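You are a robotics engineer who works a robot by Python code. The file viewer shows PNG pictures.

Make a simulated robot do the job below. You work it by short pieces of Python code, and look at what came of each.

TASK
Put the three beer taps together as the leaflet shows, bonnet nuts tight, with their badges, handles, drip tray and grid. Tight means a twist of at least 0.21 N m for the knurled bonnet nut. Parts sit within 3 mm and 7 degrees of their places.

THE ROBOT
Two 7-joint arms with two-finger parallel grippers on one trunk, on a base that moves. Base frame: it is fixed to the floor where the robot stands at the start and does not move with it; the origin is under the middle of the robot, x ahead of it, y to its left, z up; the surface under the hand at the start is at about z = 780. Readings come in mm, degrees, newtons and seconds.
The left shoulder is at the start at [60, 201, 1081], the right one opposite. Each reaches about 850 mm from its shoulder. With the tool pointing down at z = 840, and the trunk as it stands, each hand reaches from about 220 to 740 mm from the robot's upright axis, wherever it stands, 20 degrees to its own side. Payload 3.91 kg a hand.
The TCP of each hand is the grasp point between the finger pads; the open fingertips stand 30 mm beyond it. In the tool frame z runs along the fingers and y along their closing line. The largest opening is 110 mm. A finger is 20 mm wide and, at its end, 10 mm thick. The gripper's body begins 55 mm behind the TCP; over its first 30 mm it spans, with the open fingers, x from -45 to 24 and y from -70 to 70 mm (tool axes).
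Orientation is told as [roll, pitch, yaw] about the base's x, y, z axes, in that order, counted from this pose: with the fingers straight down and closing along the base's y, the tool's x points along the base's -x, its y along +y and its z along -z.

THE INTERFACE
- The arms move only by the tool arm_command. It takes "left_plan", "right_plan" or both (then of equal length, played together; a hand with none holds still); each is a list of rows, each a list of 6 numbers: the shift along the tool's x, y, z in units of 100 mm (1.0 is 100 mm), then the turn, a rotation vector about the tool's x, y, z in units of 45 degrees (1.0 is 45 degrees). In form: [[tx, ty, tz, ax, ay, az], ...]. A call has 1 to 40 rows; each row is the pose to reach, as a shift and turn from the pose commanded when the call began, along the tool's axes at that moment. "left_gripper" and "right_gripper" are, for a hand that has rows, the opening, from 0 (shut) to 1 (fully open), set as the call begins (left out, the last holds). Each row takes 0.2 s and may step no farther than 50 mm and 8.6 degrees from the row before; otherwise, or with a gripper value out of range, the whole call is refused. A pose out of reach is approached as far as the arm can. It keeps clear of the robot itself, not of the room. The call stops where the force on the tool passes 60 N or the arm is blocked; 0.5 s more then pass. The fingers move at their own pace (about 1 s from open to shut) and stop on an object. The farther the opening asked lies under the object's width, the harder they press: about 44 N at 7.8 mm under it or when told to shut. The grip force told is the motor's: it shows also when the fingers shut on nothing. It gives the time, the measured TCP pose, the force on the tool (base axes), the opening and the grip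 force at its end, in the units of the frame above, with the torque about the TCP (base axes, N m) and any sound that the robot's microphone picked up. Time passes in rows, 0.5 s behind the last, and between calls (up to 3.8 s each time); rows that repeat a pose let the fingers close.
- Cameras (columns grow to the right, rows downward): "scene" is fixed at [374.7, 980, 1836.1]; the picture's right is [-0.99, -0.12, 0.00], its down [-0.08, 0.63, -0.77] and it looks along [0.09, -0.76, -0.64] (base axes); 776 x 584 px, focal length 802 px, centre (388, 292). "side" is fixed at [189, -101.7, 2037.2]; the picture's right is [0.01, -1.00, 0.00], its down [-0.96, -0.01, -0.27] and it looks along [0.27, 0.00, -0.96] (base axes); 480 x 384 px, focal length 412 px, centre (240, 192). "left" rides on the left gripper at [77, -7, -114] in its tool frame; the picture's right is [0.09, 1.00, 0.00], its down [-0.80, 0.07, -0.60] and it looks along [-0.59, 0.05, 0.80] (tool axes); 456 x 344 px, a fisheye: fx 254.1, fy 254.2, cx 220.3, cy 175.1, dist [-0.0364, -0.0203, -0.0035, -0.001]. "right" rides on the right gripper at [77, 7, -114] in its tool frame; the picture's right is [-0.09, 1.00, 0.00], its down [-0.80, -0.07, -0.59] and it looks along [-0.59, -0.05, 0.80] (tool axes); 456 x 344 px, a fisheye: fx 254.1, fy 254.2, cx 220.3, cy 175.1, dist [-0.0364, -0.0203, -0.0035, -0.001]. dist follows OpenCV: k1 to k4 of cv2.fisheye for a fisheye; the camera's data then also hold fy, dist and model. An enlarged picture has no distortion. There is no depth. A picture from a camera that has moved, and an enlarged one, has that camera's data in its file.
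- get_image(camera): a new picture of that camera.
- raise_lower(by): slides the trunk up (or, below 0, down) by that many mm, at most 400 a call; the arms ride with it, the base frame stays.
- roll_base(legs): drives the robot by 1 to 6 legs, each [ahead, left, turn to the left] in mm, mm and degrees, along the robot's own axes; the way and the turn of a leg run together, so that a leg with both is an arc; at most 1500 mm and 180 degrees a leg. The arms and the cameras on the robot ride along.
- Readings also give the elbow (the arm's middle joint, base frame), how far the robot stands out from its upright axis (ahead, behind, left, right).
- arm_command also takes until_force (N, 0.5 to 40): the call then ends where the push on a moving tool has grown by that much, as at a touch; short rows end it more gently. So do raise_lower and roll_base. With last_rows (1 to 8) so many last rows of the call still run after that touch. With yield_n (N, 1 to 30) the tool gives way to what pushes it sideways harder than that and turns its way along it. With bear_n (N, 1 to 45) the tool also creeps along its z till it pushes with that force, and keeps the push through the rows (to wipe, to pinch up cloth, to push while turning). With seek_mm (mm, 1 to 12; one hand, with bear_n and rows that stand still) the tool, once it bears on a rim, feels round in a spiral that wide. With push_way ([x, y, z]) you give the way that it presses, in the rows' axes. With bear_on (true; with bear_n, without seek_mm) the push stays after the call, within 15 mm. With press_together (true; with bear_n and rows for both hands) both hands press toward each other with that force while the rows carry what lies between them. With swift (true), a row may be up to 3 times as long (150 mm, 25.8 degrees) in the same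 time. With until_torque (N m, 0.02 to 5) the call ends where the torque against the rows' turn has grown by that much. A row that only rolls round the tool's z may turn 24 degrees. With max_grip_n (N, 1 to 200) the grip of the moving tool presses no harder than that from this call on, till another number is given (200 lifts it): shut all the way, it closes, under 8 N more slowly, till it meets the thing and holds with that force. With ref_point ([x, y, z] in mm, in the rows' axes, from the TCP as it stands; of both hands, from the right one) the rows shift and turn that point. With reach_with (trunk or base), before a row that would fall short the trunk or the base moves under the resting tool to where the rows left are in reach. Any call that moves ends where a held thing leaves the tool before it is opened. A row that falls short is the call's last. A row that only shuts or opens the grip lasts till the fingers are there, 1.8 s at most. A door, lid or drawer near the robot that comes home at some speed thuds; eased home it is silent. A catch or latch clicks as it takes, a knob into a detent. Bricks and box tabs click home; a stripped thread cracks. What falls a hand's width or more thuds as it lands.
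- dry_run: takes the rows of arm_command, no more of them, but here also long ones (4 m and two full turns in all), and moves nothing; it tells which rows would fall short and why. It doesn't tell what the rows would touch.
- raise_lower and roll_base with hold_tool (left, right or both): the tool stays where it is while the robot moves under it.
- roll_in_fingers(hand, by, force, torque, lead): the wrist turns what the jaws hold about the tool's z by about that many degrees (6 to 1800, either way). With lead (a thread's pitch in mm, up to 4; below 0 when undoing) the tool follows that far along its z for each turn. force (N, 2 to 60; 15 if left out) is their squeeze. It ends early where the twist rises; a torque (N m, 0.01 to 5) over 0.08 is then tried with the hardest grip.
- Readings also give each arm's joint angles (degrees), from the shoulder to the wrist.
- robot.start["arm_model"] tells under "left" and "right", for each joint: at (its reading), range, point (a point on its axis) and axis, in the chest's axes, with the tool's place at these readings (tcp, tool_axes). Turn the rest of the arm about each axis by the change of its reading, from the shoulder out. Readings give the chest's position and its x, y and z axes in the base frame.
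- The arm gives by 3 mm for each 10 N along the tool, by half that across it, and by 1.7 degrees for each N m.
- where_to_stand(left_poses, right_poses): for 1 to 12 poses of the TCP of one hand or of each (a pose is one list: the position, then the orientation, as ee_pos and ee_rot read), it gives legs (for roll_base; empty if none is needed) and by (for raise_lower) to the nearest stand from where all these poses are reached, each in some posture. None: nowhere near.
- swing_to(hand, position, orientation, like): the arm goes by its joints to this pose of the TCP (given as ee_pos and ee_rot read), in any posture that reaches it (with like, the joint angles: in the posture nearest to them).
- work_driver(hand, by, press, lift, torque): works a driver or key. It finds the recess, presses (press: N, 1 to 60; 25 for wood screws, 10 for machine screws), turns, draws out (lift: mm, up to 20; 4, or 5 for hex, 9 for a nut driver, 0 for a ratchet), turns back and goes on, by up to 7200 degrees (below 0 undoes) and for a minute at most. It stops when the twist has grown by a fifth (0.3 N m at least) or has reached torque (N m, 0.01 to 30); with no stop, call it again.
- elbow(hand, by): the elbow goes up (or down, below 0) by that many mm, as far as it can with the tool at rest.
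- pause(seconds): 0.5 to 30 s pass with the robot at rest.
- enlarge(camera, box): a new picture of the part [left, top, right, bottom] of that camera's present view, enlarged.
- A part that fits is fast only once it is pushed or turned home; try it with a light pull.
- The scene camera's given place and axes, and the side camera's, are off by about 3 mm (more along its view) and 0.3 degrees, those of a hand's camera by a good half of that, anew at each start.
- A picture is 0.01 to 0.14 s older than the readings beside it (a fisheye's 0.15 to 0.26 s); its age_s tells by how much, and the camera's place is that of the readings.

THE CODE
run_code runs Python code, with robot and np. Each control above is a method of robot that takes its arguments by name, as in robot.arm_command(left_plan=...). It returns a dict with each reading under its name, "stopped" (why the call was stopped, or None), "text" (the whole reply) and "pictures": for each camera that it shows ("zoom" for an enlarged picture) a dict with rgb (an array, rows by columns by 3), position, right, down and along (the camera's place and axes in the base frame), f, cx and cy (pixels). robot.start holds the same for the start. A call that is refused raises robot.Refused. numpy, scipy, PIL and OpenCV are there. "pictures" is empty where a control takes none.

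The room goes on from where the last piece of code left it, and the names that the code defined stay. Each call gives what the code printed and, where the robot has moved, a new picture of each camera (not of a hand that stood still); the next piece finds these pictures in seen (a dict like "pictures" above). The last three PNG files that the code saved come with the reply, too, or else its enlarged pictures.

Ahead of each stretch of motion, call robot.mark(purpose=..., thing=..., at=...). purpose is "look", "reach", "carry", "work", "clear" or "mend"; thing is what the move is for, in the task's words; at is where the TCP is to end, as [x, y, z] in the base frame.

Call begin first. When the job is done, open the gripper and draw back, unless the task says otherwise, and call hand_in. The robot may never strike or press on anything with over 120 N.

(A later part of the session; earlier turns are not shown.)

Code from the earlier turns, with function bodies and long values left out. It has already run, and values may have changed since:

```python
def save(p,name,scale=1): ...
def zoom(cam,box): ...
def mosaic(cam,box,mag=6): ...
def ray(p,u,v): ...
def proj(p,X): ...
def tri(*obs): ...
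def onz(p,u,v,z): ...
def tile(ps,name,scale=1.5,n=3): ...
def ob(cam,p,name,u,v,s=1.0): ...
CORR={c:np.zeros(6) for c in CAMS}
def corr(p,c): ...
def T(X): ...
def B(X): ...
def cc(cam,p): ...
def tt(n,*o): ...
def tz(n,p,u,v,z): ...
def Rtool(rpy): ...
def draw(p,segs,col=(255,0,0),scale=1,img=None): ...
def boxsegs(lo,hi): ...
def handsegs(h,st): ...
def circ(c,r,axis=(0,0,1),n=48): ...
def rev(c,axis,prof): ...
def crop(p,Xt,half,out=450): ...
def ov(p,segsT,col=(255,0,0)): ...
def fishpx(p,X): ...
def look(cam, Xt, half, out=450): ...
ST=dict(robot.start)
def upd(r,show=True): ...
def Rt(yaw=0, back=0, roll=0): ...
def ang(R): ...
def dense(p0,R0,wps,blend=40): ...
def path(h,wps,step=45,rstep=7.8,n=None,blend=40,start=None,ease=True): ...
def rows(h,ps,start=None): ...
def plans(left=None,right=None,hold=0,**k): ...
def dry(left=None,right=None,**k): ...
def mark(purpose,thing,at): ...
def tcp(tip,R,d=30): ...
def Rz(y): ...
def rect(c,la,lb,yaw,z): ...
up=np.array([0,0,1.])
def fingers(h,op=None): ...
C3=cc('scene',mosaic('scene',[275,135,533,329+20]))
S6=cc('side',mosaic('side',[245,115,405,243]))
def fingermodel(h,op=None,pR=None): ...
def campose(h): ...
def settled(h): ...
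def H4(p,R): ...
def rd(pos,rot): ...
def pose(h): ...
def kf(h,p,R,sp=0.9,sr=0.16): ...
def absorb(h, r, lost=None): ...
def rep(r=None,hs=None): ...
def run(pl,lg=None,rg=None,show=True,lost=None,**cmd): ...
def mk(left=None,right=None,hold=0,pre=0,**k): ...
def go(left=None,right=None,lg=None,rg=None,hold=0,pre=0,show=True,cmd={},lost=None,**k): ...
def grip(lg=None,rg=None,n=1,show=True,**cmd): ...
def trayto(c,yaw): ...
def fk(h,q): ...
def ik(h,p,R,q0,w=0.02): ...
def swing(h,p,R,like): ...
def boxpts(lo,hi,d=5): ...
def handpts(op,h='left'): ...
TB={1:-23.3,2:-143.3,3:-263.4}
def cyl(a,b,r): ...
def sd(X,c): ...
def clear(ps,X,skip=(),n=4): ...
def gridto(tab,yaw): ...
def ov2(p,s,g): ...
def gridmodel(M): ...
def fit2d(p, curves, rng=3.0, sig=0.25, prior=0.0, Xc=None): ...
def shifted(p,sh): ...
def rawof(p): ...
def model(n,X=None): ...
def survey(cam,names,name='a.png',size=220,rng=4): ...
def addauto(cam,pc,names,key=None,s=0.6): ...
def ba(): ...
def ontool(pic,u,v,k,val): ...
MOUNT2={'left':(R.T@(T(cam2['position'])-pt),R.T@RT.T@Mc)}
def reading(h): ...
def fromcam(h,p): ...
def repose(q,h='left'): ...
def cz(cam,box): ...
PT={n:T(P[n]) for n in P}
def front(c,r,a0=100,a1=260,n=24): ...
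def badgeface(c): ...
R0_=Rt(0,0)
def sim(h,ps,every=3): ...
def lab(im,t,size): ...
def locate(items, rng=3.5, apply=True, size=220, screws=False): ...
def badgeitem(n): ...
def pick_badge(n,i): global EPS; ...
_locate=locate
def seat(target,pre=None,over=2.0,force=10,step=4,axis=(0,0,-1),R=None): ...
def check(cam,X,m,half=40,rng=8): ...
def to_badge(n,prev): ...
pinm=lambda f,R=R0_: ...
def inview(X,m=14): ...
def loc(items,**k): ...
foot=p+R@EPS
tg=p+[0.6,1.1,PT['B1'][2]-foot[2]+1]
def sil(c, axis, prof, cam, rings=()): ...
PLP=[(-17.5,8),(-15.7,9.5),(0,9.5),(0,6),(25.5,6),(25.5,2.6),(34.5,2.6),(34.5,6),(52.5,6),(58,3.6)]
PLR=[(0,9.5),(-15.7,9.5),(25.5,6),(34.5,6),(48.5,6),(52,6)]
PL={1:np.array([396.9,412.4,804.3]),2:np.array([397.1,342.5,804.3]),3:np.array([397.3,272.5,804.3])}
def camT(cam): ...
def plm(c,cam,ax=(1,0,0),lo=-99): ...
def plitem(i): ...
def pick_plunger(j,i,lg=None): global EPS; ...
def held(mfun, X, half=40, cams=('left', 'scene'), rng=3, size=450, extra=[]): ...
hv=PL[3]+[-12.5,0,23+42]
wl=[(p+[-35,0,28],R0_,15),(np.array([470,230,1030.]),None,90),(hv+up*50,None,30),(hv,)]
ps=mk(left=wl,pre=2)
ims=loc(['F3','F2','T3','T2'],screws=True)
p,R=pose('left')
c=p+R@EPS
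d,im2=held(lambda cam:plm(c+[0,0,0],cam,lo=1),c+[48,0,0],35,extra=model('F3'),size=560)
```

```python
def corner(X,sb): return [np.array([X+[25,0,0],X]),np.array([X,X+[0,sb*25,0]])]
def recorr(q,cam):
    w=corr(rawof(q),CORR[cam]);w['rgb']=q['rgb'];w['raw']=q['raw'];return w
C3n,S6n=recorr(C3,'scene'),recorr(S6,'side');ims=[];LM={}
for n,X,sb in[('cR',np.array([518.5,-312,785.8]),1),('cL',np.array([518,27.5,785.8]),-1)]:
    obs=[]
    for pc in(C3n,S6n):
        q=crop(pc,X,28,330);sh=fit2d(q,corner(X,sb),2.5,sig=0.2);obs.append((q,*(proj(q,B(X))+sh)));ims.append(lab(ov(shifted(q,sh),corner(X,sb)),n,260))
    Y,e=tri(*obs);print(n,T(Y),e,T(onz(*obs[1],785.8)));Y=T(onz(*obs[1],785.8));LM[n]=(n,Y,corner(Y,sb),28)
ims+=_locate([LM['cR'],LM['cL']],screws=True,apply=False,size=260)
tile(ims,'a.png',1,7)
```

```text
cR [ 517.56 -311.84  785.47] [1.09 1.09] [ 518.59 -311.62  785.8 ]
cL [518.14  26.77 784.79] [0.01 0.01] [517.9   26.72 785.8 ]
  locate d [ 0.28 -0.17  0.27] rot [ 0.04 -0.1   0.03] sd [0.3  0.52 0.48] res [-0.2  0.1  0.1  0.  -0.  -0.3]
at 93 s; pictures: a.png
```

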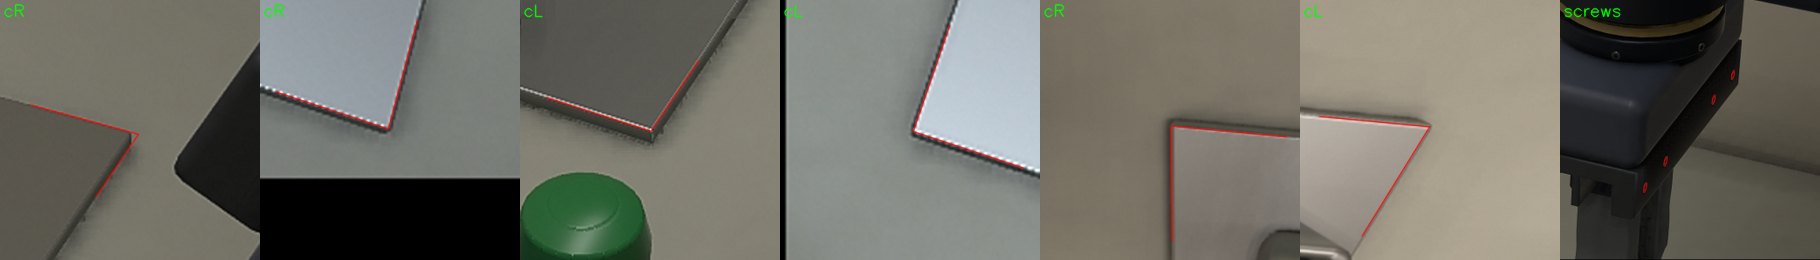

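```python
tg=p+(PT['F3']-(c+d))+[0,0.2,-0.1]
mark('carry','plunger',tg)
r=seat(tg,pre=4,over=1.5,force=12,step=5,axis=(1,0,0))
p,R=pose('left')
tile([ov(look('scene',PT['F3'],35,560),model('F3')),look('left',PT['F3'],35,560)],'a.png',1)
```

```text
reading short of target by -2.1 no stop []
  left p [ 577.94 -261.75  993.75] rpy [0.07 0.14 0.  ] | read-p [ 0.5  0.5 -0.3] [ 0.   0.2 -0.1] F [-3.4  0.2  0.2] M [-0.02  0.05 -0.01] open 17.4 gf 44.1
at 96 s; pictures: scene, left, side, a.png
```

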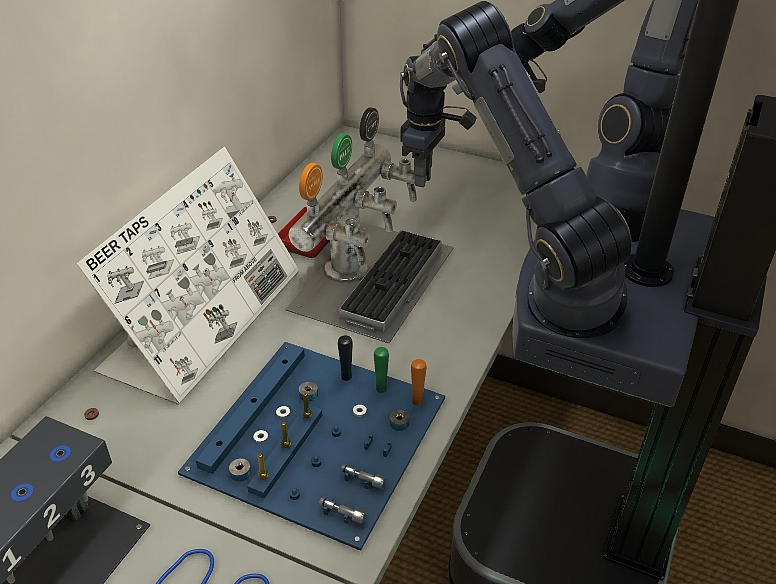

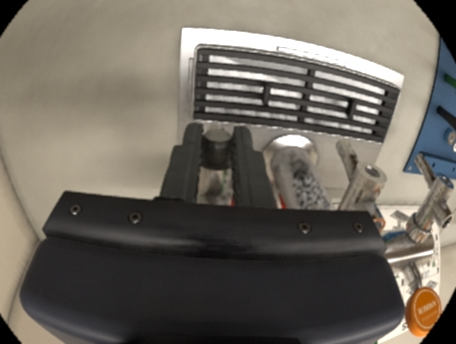

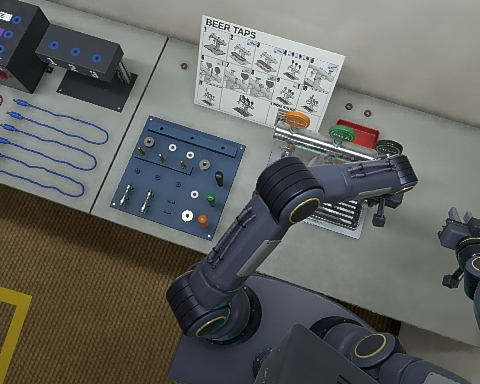

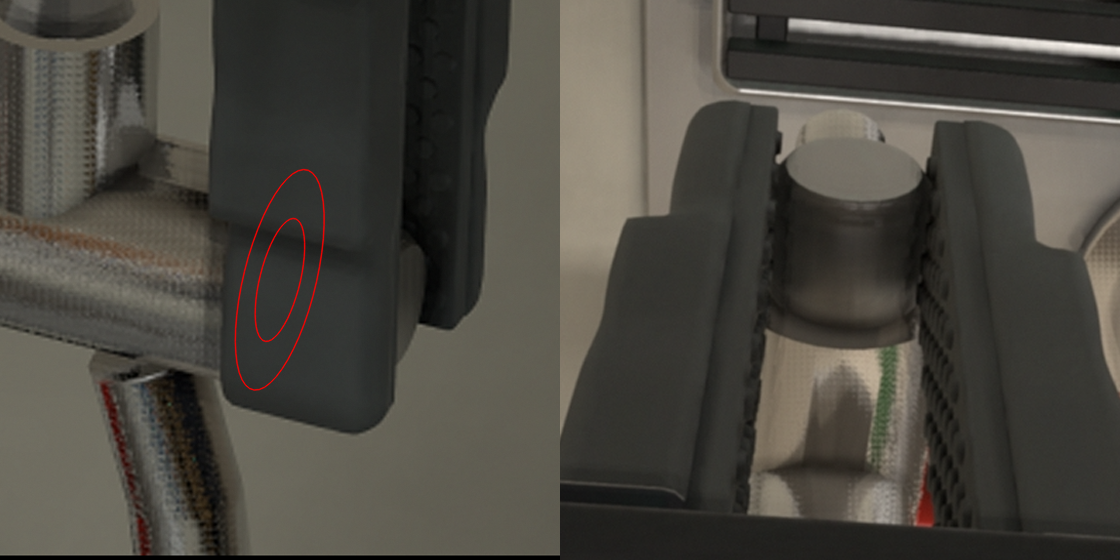

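```python
LVP=[(-40.5,4),(-2,4),(0,2.6)]
def levm(top,cam,ax=(0,0,1),tail=False):
    top=np.array(top,float);ax=np.array(ax,float);c=camT(cam);ball=top-ax*48.6
    m=sil(top,ax,LVP,c)+[circ(ball,7.5,c-ball)]
    return m
def levitem(i): return (f'L{i}',PT[f'L{i}']-up*28,levm(PT[f'L{i}'],'left')+model(f'L{i}'),38)
AVAIL={'W1','W2','W3','N1','N2','N3'}
def pick_lever(j,i):
    global EPS
    top=PT[f'L{j}'];g=top+up*6
    mark('reach','lever',g)
    go(left=[(np.array([*g[:2],pose('left')[0][2]-8]),R0_,4),(g,)],step=22,show=False)
    grip(lg=0);assert 4<ST['left_opening']<10
    p,R=pose('left');EPS=R.T@(top-p);EPS[1]=0
    hv=PT[f'T{i}']+up*(48.6+28)-R0_@EPS
    mark('carry','lever',hv-up*33)
    go(left=[(g+up*70,None,40),(np.array([575,130,1085.]),None,70),(np.array([606,hv[1]+50,1105.]),None,30),(hv+up*14,None,10),(hv,)])
def leave_plunger(hv,thing,lg=30):
    p=pose('left')[0]
    mark('clear','plunger',p+[-8,0,45]);mark('reach',thing,hv-up*36)
    go(left=[(p+[-8,0,45],R0_,20),(np.array([520,p[1]+70,1045.]),None,40),(np.array([540,max(hv[1]-70,150),1010.]),None,70),(hv+up*35,None,25),(hv,)],lg=lg,pre=2)
e,im=check('scene',PT['L3'],levm(PT['L3'],'scene'),60)
leave_plunger(PT['L3']+up*42,'lever')
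ims=loc([levitem(3),levitem(2),levitem(1),'W3','W2','W1','N2'],screws=True)
im3=look('scene',PT['F3'],35,450)
tile(ims,'b.png',1,8);tile([ov(im3,plm(PT['F3'],'scene')),look('side',PT['T3'],30,450)],'a.png',1)
```

```text
check scene [ 0.13 -0.8 ]
  left p [557.22 272.81 901.78] rpy [ 0.03 -0.09  0.01] | read-p [ 0.2  0.3 -0.4] [ 0.1 -0.2  0. ] F [-0.3  0.4  0.3] M [0.01 0.03 0.02] open 30.5 gf 0.1
  locate d [ 1.11 -0.16 -1.12] rot [ 0.03 -0.08  0.09] sd [0.17 0.18 0.23] res [-0.1 -0.5  0.1  0.3 -0.2 -0.8  0.2  0.   0.   0.1  0.2  0.2  0.   0.  -0.1  0.3]
  world-reading [ 0.6  -0.27  0.86]
at 102 s; pictures: scene, left, side, b.png, a.png
```

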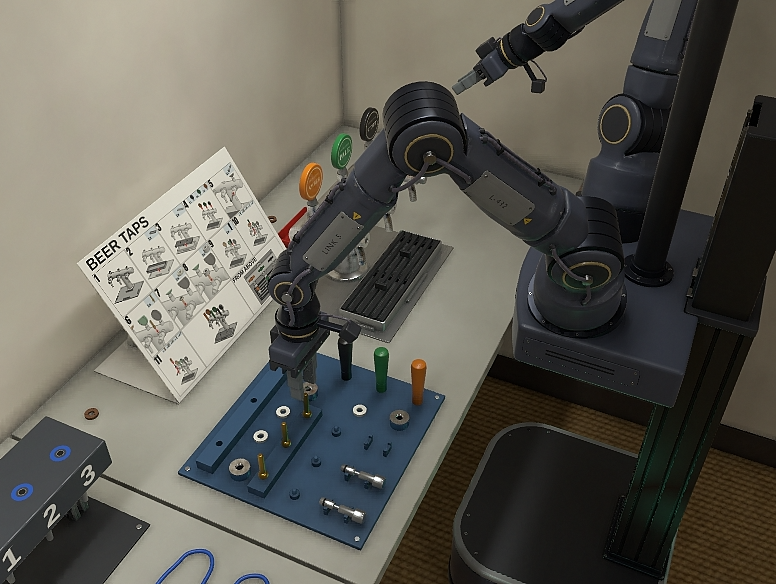

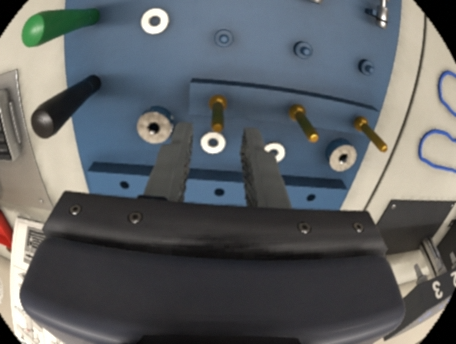

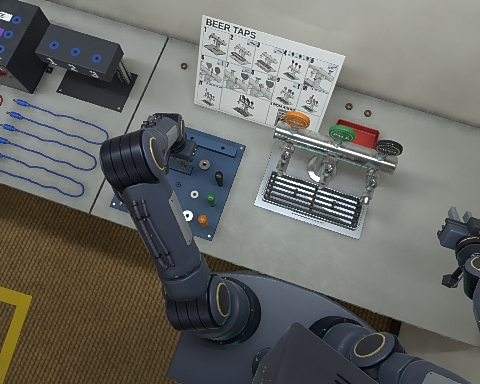

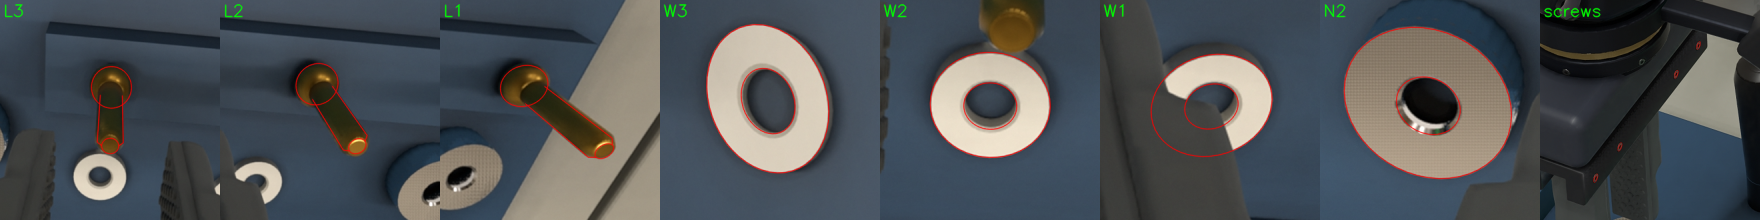

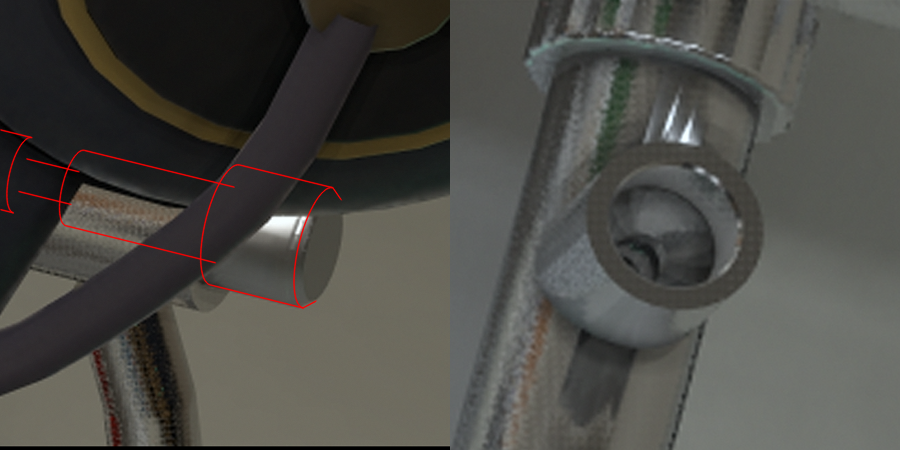

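```python
pick_lever(3,3)
ims=loc(['T3','T2','F2','F1',LM['cR'],LM['cL']],screws=True)
p,R=pose('left');c=p+R@EPS
d,im2=held(lambda cam:[x for x in levm(c,cam)[-1:]],c-up*60,28,extra=model('T3'),size=600)
print('ball-neck',c+d-up*48.6-PT['T3'])
tile(ims,'b.png',1,7);tile(im2,'a.png',1)
```

```text
left p [556.98 272.6  866.29] rpy [-0.07 -0.03  0.02] | read-p [-0.4 -0.3  1.3] [-0.1 -0.1  0. ] F [-1.   0.5 -0.4] M [0.08 0.01 0.  ] open 7.4 gf 43.9
  left p [ 616.82 -262.97 1086.4 ] rpy [-0.08 -0.05  0.02] | read-p [-1.3 -1.1  0.4] [-0.  -0.1  0. ] F [ 0.  -0.4 -0.9] M [0.03 0.04 0.03] open 7.4 gf 44.4
  locate d [-0.8  -0.99  0.88] rot [ 0.38 -0.    0.07] sd [0.19 0.23 0.35] res [-0.5 -0.1  0.1  0.4 -0.1 -0.   0.1 -0.2  0.1  0.1  0.1 -0.3]
  world-reading [0.27 0.28 1.98]
  held offset [ 0.27 -0.02 -1.28] res [0.07, 0.09]
ball-neck [-1.36 -1.7  27.88]
at 107 s; pictures: scene, left, side, b.png, a.png
```

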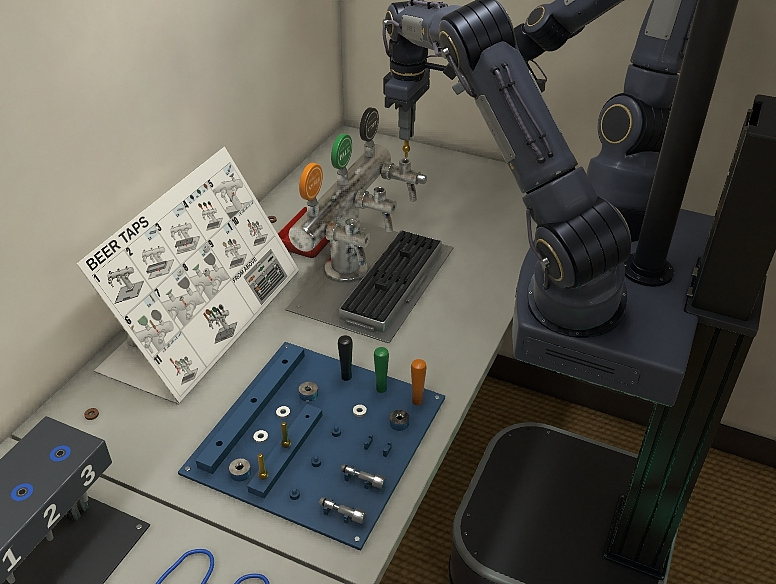

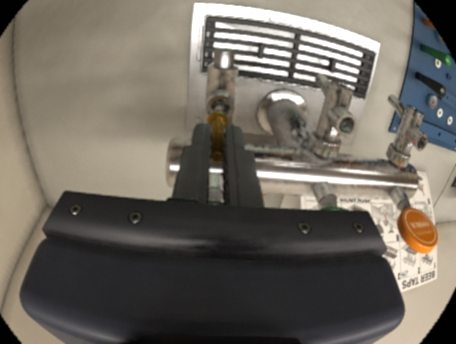

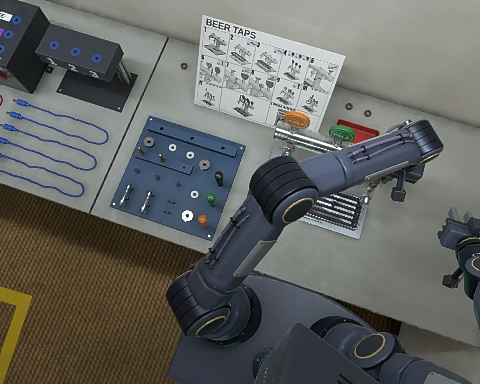

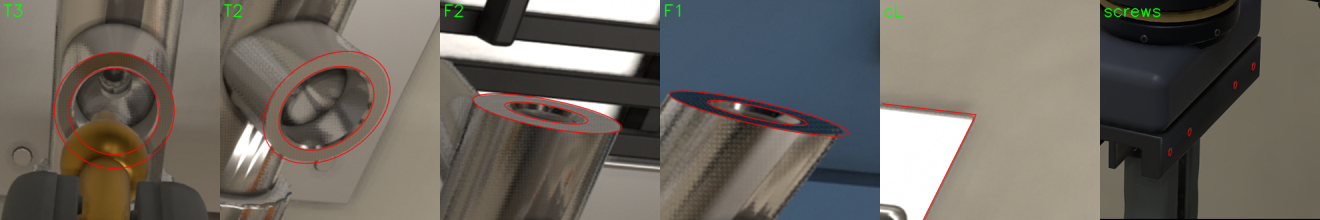

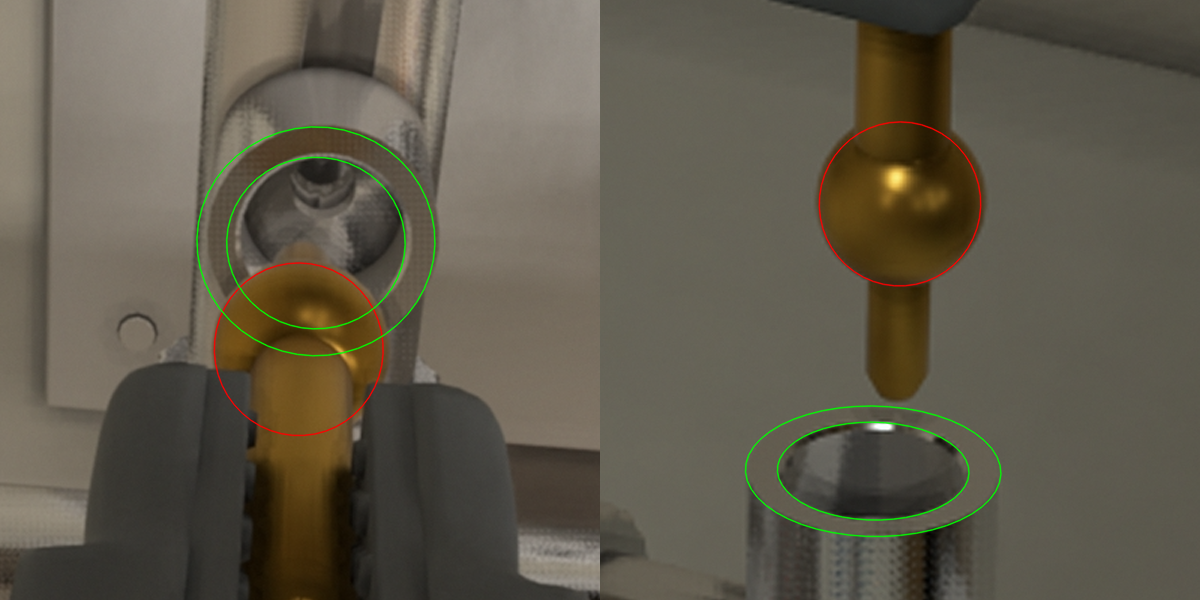

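```python
ball=c+d-up*48.6
tg=p+(PT['T3']-up*7-ball)+[0,0.2,0]
mark('carry','lever',tg)
r=seat(tg,pre=5,over=4,force=6,step=4)
p,R=pose('left');c2=p+R@EPS+d;print('ball-neck',c2-up*48.6-PT['T3'])
tile([ov(look('scene',PT['T3']+up*8,28,500),levm(c2,'scene')),look('left',PT['T3'],28,500)],'a.png',1)
```

```text
reading short of target by -0.6 stopped []
  left p [ 617.42 -262.09 1051.83] rpy [ 0.25 -0.02  0.09] | read-p [ 0.2 -0.1  0. ] [-0.2  0.1 -0. ] F [-1.9  0.2  1. ] M [0.03 0.1  0.02] open 7.4 gf 43.6
ball-neck [ 0.04  0.16 -7.57]
at 110 s; pictures: scene, left, side, a.png
```

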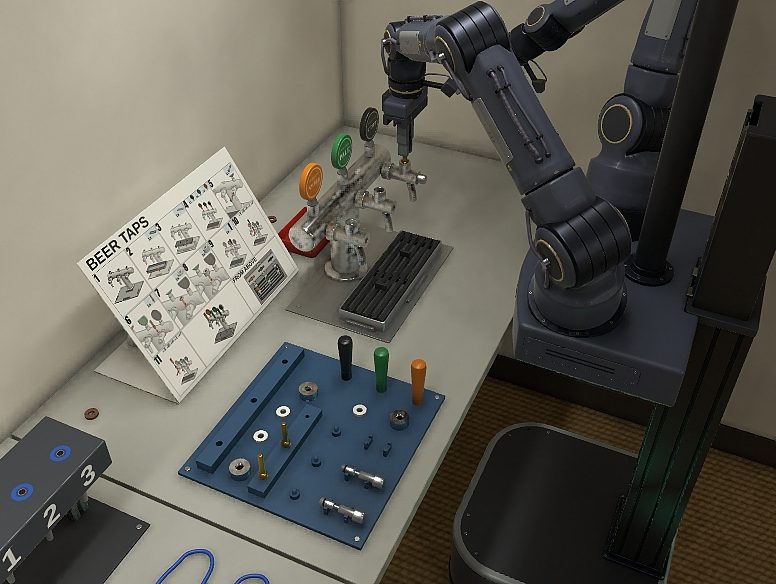

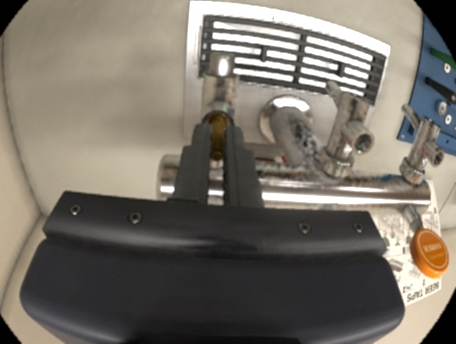

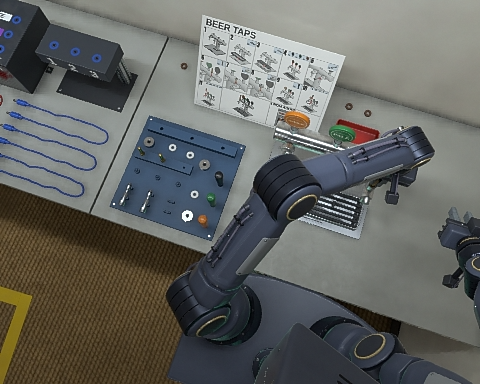

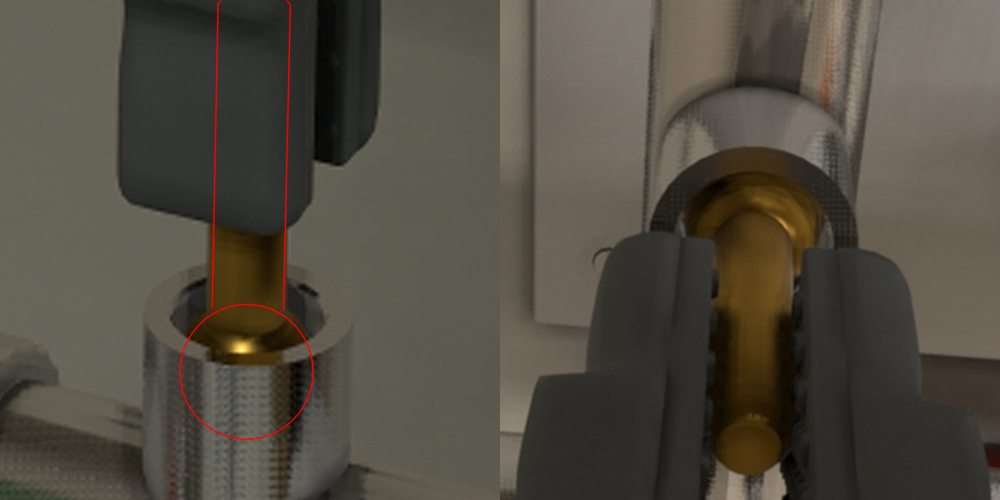

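```python
LVP=[(-40.5,4.4),(-2.5,4.4),(0,2.6)]
def levm(top,cam,ax=(0,0,1),tail=False):
    top=np.array(top,float);ax=np.array(ax,float);c=camT(cam);ball=top-ax*49
    return sil(top,ax,LVP,c)+[circ(ball,7.8,c-ball)]
def leave_top(prev,thing,g,hv,lg,rise=50,pre=2,R=None):
    p=pose('left')[0]
    mark('clear',prev,p+up*rise);mark('reach',thing,g)
    z=p[2]+rise
    go(left=[(p+up*rise,R0_,14),(np.array([580,p[1]+70,z+3]),None,40),(np.array([(575+hv[0])/2,max(hv[1]-80,150),1030.]),R,70),(hv+up*55,R,30),(hv,)],lg=lg,pre=pre)
def boarditems(): return sorted(AVAIL)+[levitem(i) for i in LEVS]+[plitem(i) for i in PLUS]
LEVS={1,2};PLUS={1,2}
def visible(items,op=None):
    # drop what the fingers hide from the hand camera
    p,R=pose('left');c=camT('left');o=ST['left_opening']/2;out=[]
    for it in items:
        X=PT[it] if isinstance(it,str) else it[1];x=R.T@(X-p);ct=R.T@(c-p);hid=False
        for t in np.linspace(0.3,1,60):
            y=ct+(x-ct)*t
            if -55<y[2]<30+6*t and abs(y[0])<11+6*t and o-6*t<abs(y[1])<o+16+6*t: hid=True
        if not hid: out.append(it)
    return out
e,im=check('scene',PT['W2'],model('W2'),30)
ZB=789.5
gW=lambda n:np.array([*PT[n][:2],ZB+30.7])
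leave_top('lever','washer',gW('W2'),gW('W2')+up*28,40)
ims=loc(visible(boarditems()),screws=True)
tops={i:PT[f'T{i}']+up*41.4 for i in TB}
def rodm(i,cam,top=None):
    top=tops[i] if top is None else top
    return sil(top,up,[(-30,4.4),(-2.5,4.4),(0,2.6)],camT(cam))+[circ(top,2.6)]
tile(ims,'b.png',1,8);tile([ov(look(c_,tops[3]-up*20,32,450),rodm(3,c_)+model('T3')) for c_ in('scene','side')],'a.png',1)
```

```text
check scene [0.08 0.14]
  left p [607.54 272.1  845.53] rpy [-0.1  -0.    0.01] | read-p [ 1.6  0.4 -1.6] [-0.3 -0.   0. ] F [ 0.2  0.4 -0.4] M [0. 0. 0.] open 40.3 gf 0.2
  locate d [ 2.54 -0.51  0.1 ] rot [-0.03 -0.25  0.11] sd [0.15 0.17 0.25] res [ 0.5  0.1 -0.4  0.1  0.1  0.1 -0.   0.1 -0.2 -0.2 -0.   0.  -0.2 -1.3]
  world-reading [ 0.8  -0.75  3.23]
at 115 s; pictures: scene, left, side, b.png, a.png
```

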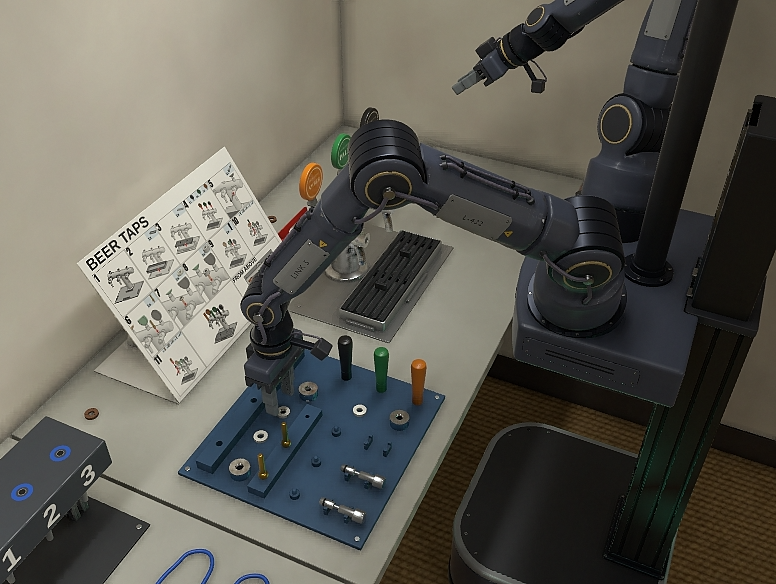

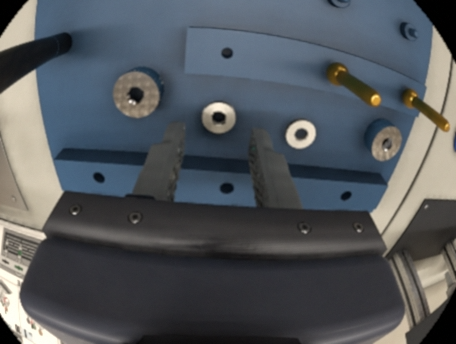

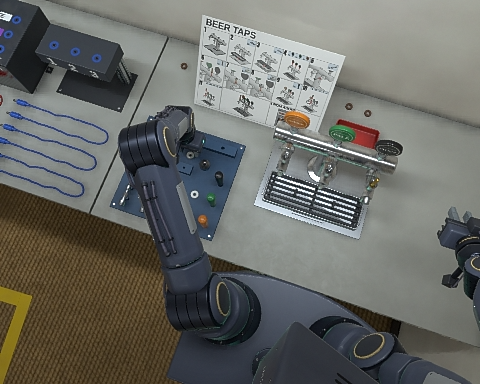

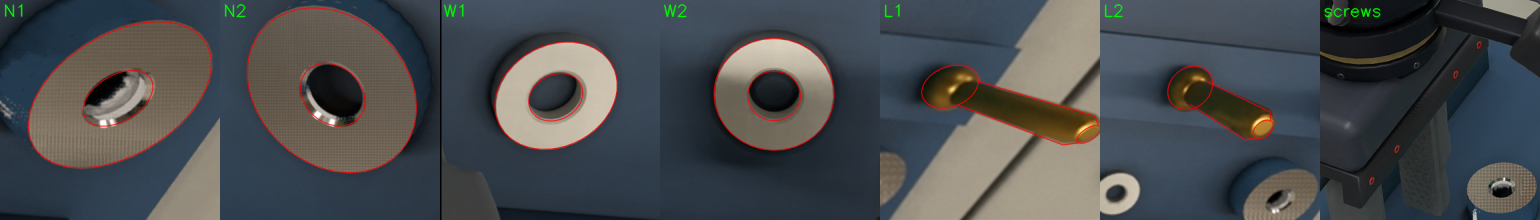

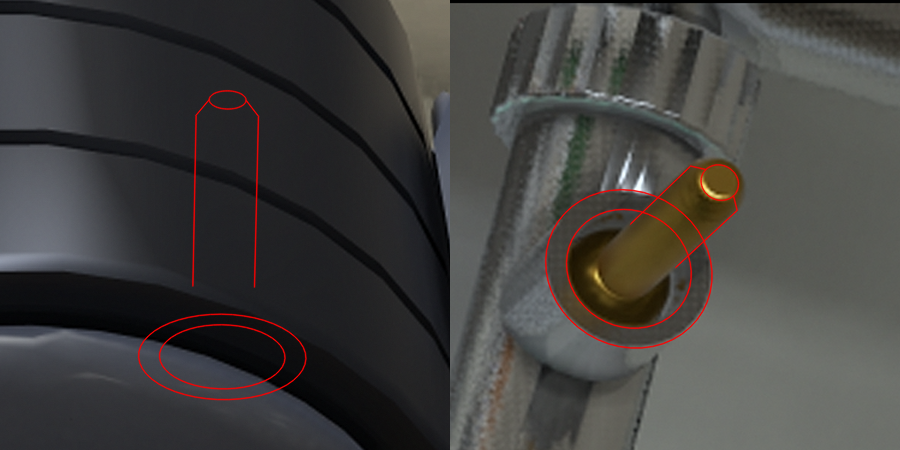

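```python
g=gW('W2');mark('reach','washer',g)
r=seat(g,pre=10,over=2.5,force=3,step=4.5)
print(reading('left')[0]-g,pose('left')[0]-g)
tile([look('scene',PT['W2'],35,450),look('left',PT['W2'],35,450)],'a.png',1)
```

```text
reading short of target by 0.5 stopped []
  left p [606.16 271.75 820.67] rpy [-0.16 -0.16  0.06] | read-p [-0.6  0.   0. ] [-0.   0.2 -0.1] F [ 0.  -0.4  0.1] M [0.02 0.02 0.  ] open 40.3 gf 0.1
[-0.75  0.02  0.47] [-0.13  0.    0.47]
at 117 s; pictures: scene, left, side, a.png
```

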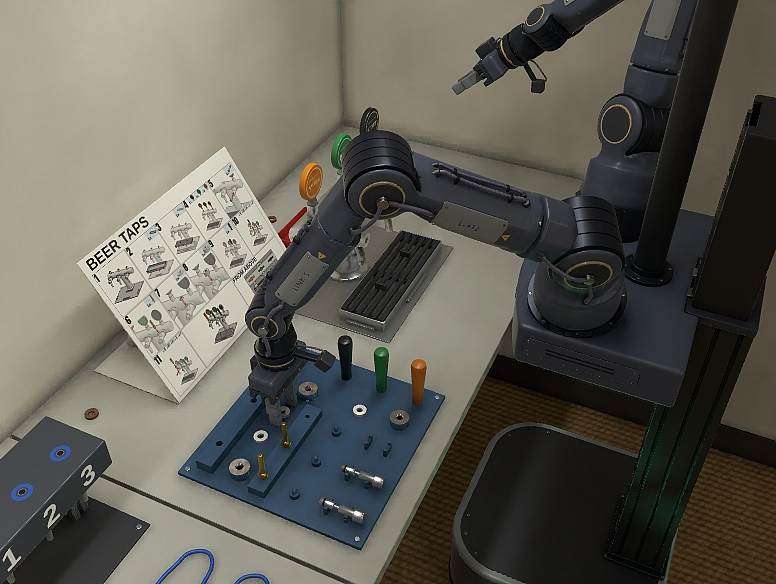

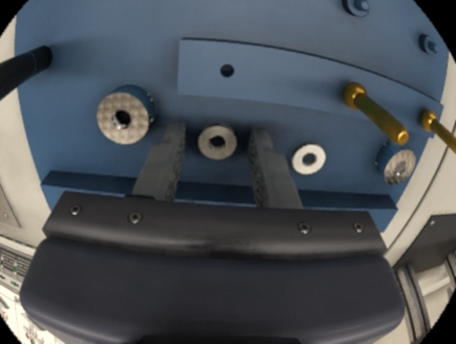

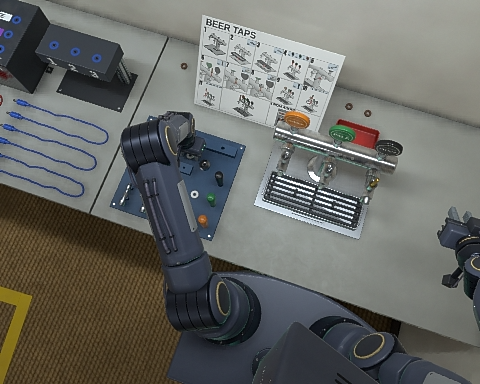

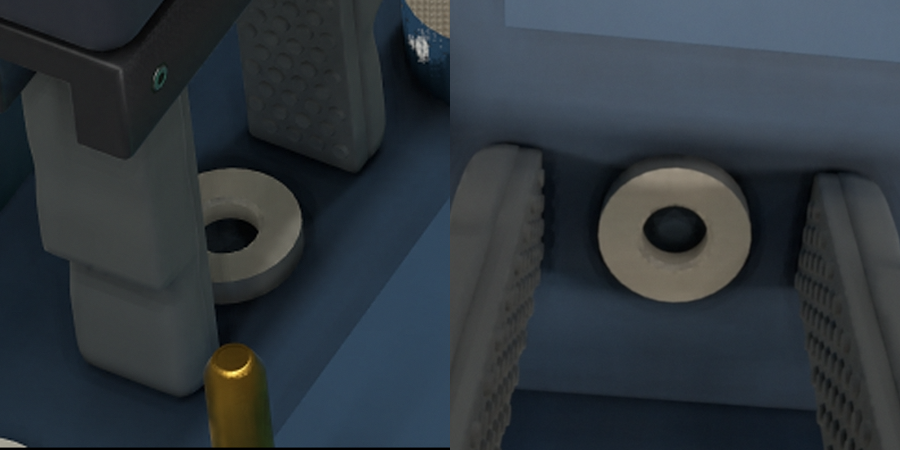

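```python
def carry_ring(n,i,thing,drop,R=None):
    # drop: from the part's top face down to its lowest point
    global EPS
    p,Rn=pose('left');EPS=Rn.T@(PT[n]-p);EPS[1]=0;AVAIL.discard(n)
    R=R0_ if R is None else R
    hv=tops[i]+up*(drop+5)-R@EPS
    mark('carry',thing,hv-up*46)
    go(left=[(p+up*125,None,50),(np.array([580,max(120,hv[1]+150),1085.]),R,70),(np.array([608,hv[1]+50,hv[2]+18]),None,30),(hv+up*12,None,9),(hv,)])
def toweritems(i): return ['T1','T2','T3','F1','F2','F3',LM['cR'],LM['cL']]
p,R=pose('left')
run({'left':[(p+up*0.3,R)]*5},lg=18.5)
assert 20<ST['left_opening']<25
carry_ring('W2',3,'washer',4.4)
ims=loc(visible(['T2','T1','F2','F1',LM['cR'],LM['cL']]),screws=True)
p,R=pose('left');c=p+R@EPS
d,im2=held(lambda cam:model('W',c),c-up*8,26,extra=rodm(3,'scene')[-1:]+model('T3'),size=560)
print('washer-top',c+d-tops[3])
tile(ims,'b.png',1,7);tile(im2,'a.png',1)
```

```text
left p [606.15 271.77 820.32] rpy [-0.17 -0.09  0.03] | read-p [-0.   0.1 -0.6] [-0.   0.2 -0.1] F [-0.1 -0.3  0.8] M [0.   0.   0.01] open 22.4 gf 22.0
  left p [ 616.32 -261.83 1080.34] rpy [-0.03  0.   -0.07] | read-p [-1.7  0.5 -0.2] [-0.1  0.  -0.2] F [-0.6 -0.3 -0.2] M [ 0.01 -0.01 -0.06] open 22.4 gf 21.7
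  locate d [-0.69 -0.81 -0.46] rot [ 0.13  0.08 -0.15] sd [0.23 0.22 0.27] res [-0.  -0.1 -0.   0.2 -0.  -0.1  0.   0.2  0.  -0.1 -0.1 -0.1]
  world-reading [ 0.91 -1.23  1.37]
  held offset [ 1.49 -0.11  0.84] res [0.05, 0.1]
washer-top [-0.56 -0.46  9.59]
at 124 s; pictures: scene, left, side, b.png, a.png
```

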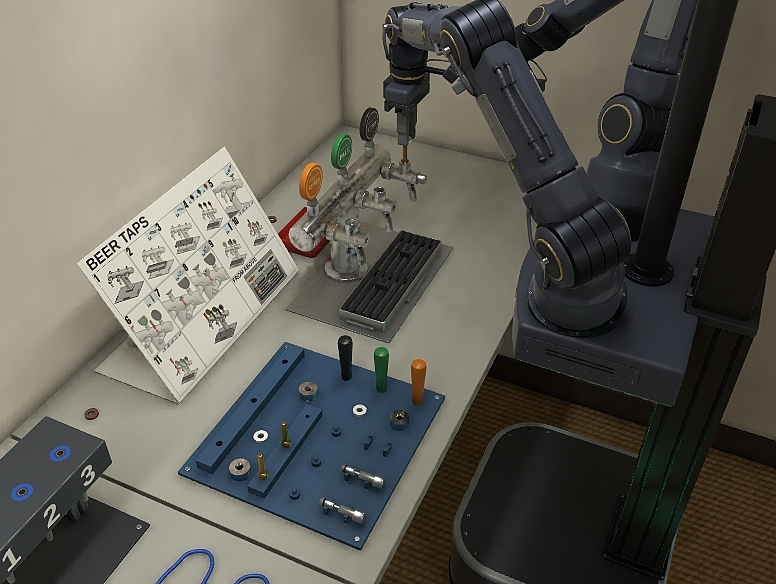

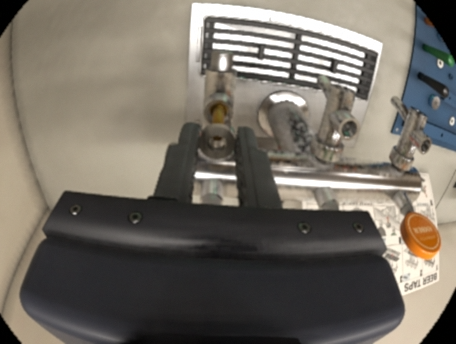

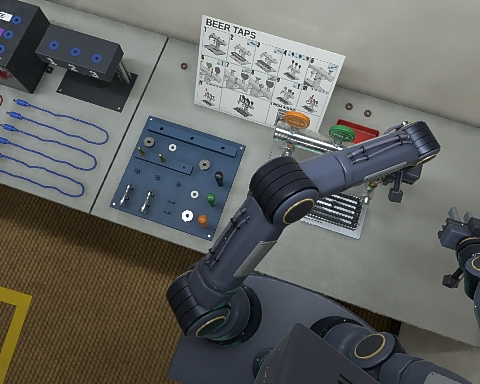

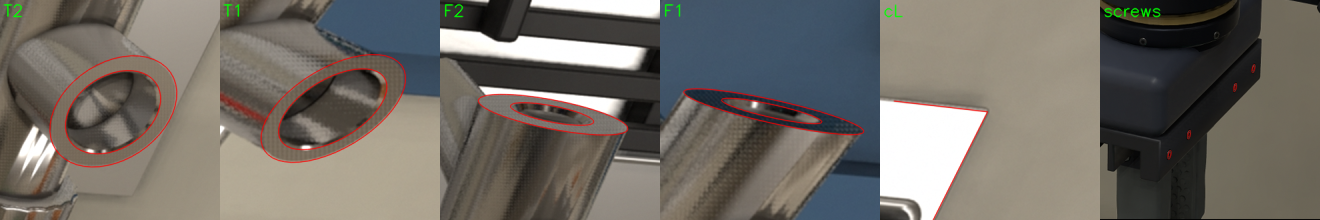

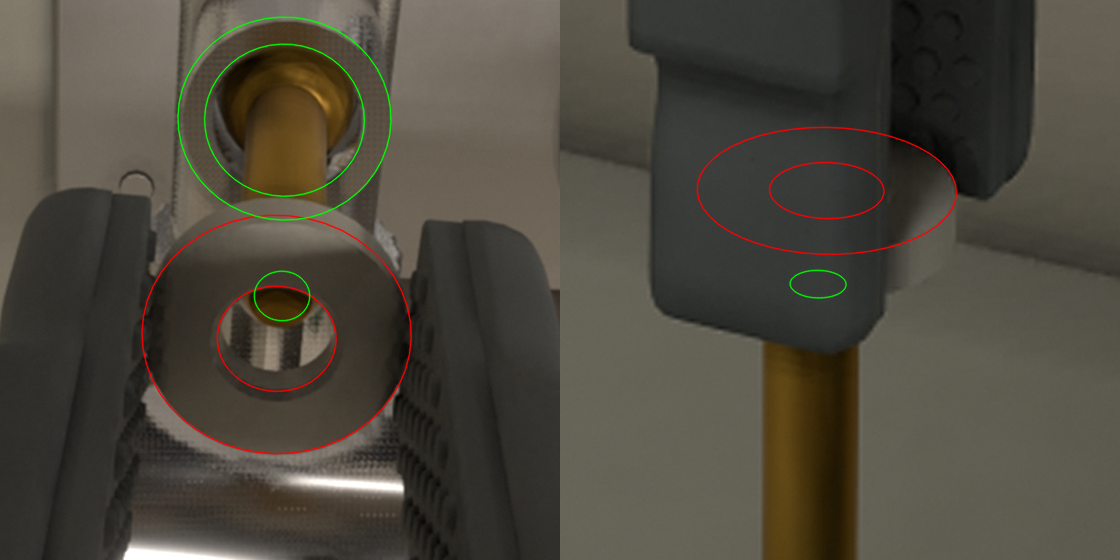

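```python
tg=p+(PT['T3']+up*4.4-(c+d))+[0.3,0,0]
mark('carry','washer',tg)
r=seat(tg,pre=2.5,over=2,force=4,step=4.5)
tile([look('scene',PT['T3']+up*8,28,450),look('left',PT['T3'],28,450)],'a.png',1)
```

```text
reading short of target by 0.5 stopped []
  left p [ 616.51 -262.22 1033.75] rpy [ 0.07  0.07 -0.23] | read-p [ 0.1 -0.2  0. ] [-0.2 -0.1 -0. ] F [-0.2 -1.2 -0.4] M [-0.07  0.04 -0.01] open 22.4 gf 21.5
at 127 s; pictures: scene, left, side, a.png
```

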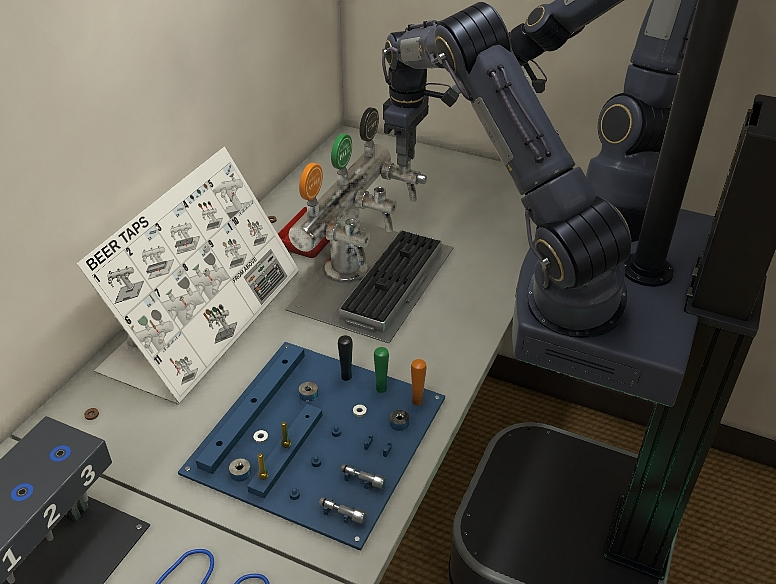

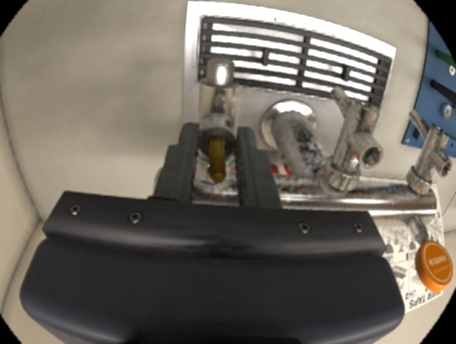

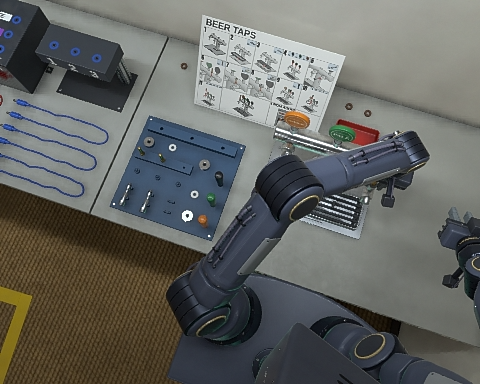

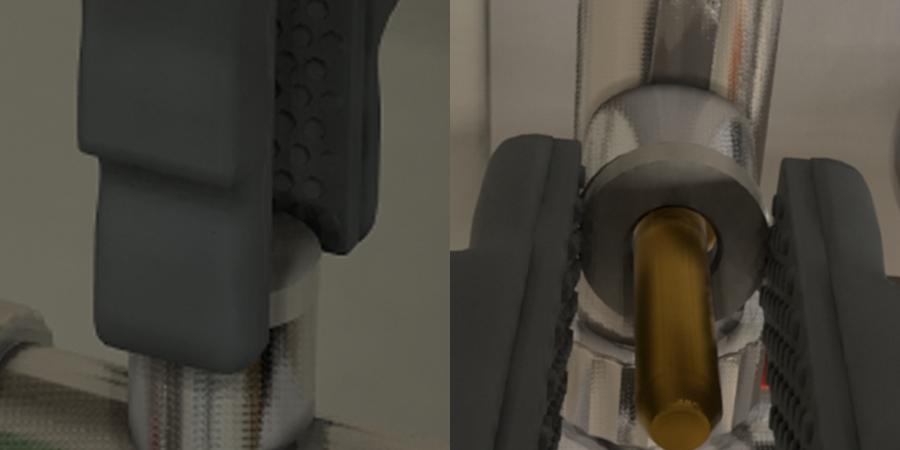

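```python
gN=lambda n:np.array([*PT[n][:2],ZB+33])
e,im=check('scene',PT['N1'],model('N1'),30);assert np.linalg.norm(e)<1.5
leave_top('washer','bonnet nut',gN('N1'),gN('N1')+up*34,48,rise=58)
ims=loc(visible(boarditems()),screws=True)
imw=look('side',PT['T3']+up*15,32,450)
e,im=check('left',PT['N1'],model('N1'),30);assert np.linalg.norm(e)<1.5
def pick_nut(n,R=None):
    g=gN(n);mark('reach','bonnet nut',g)
    go(left=[(np.array([*g[:2],pose('left')[0][2]-8]),R0_ if R is None else R,4),(g,)],step=20,show=False)
    grip(lg=0);assert 29<ST['left_opening']<35
pick_nut('N1')
carry_ring('N1',3,'bonnet nut',15.7)
ims+=loc(visible(['T2','T1','F2','F1',LM['cR'],LM['cL']]),screws=True)
p,R=pose('left');c=p+R@EPS
d,im2=held(lambda cam:model('N',c),c-up*14,30,extra=rodm(3,'scene')+model('W',PT['T3']+up*4.4),size=560)
print('nut-top',c+d-tops[3],'tcp-axis',p-tops[3])
tile(ims,'b.png',0.7,11);tile(im2+[imw],'a.png',1)
```

```text
check scene [0.07 0.18]
  left p [602.74 411.52 854.38] rpy [-0.06 -0.    0.07] | read-p [-0.1  0.3 -1.1] [-0.1 -0.   0.2] F [-0.3  0.3 -0.7] M [0.02 0.05 0.01] open 48.2 gf 0.1
  locate d [-0.46  1.23 -0.74] rot [0.15 0.   0.05] sd [0.18 0.18 0.43] res [ 0.1 -0.1  0.1  0.1 -0.2 -0.2  0.3  0.  -0.   0.6]
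  world-reading [-0.32  0.95  2.04]
  check left [-0.02  0.16]
  left p [602.78 411.13 822.9 ] rpy [-0.09  0.02  0.05] | read-p [-0.5 -1.4  0.9] [-0.1  0.1  0.1] F [-0.4  0.2  0.1] M [-0.01  0.02  0.  ] open 32.1 gf 44.2
  left p [ 616.62 -262.45 1084.99] rpy [-0.03  0.03  0.05] | read-p [-0.9 -0.3  1.7] [-0.1  0.1  0.1] F [-0.5  0.4 -1.5] M [ 0.02 -0.02 -0.04] open 32.1 gf 43.9
  locate d [-0.95 -0.73  1.41] rot [0.1  0.22 0.13] sd [0.25 0.25 0.28] res [ 0.1  0.   0.2  0.2 -0.3 -0.2 -0.2 -0.1  0.1  0.   0.2  0. ]
  world-reading [-0.02 -0.4   1.4 ]
  held offset [-0.07 -0.   -0.54] res [0.11, 0.1]
nut-top [-2.1  -0.92 23.47] tcp-axis [-2.07 -0.94 41.7 ]
at 140 s; pictures: scene, left, side, b.png, a.png
```

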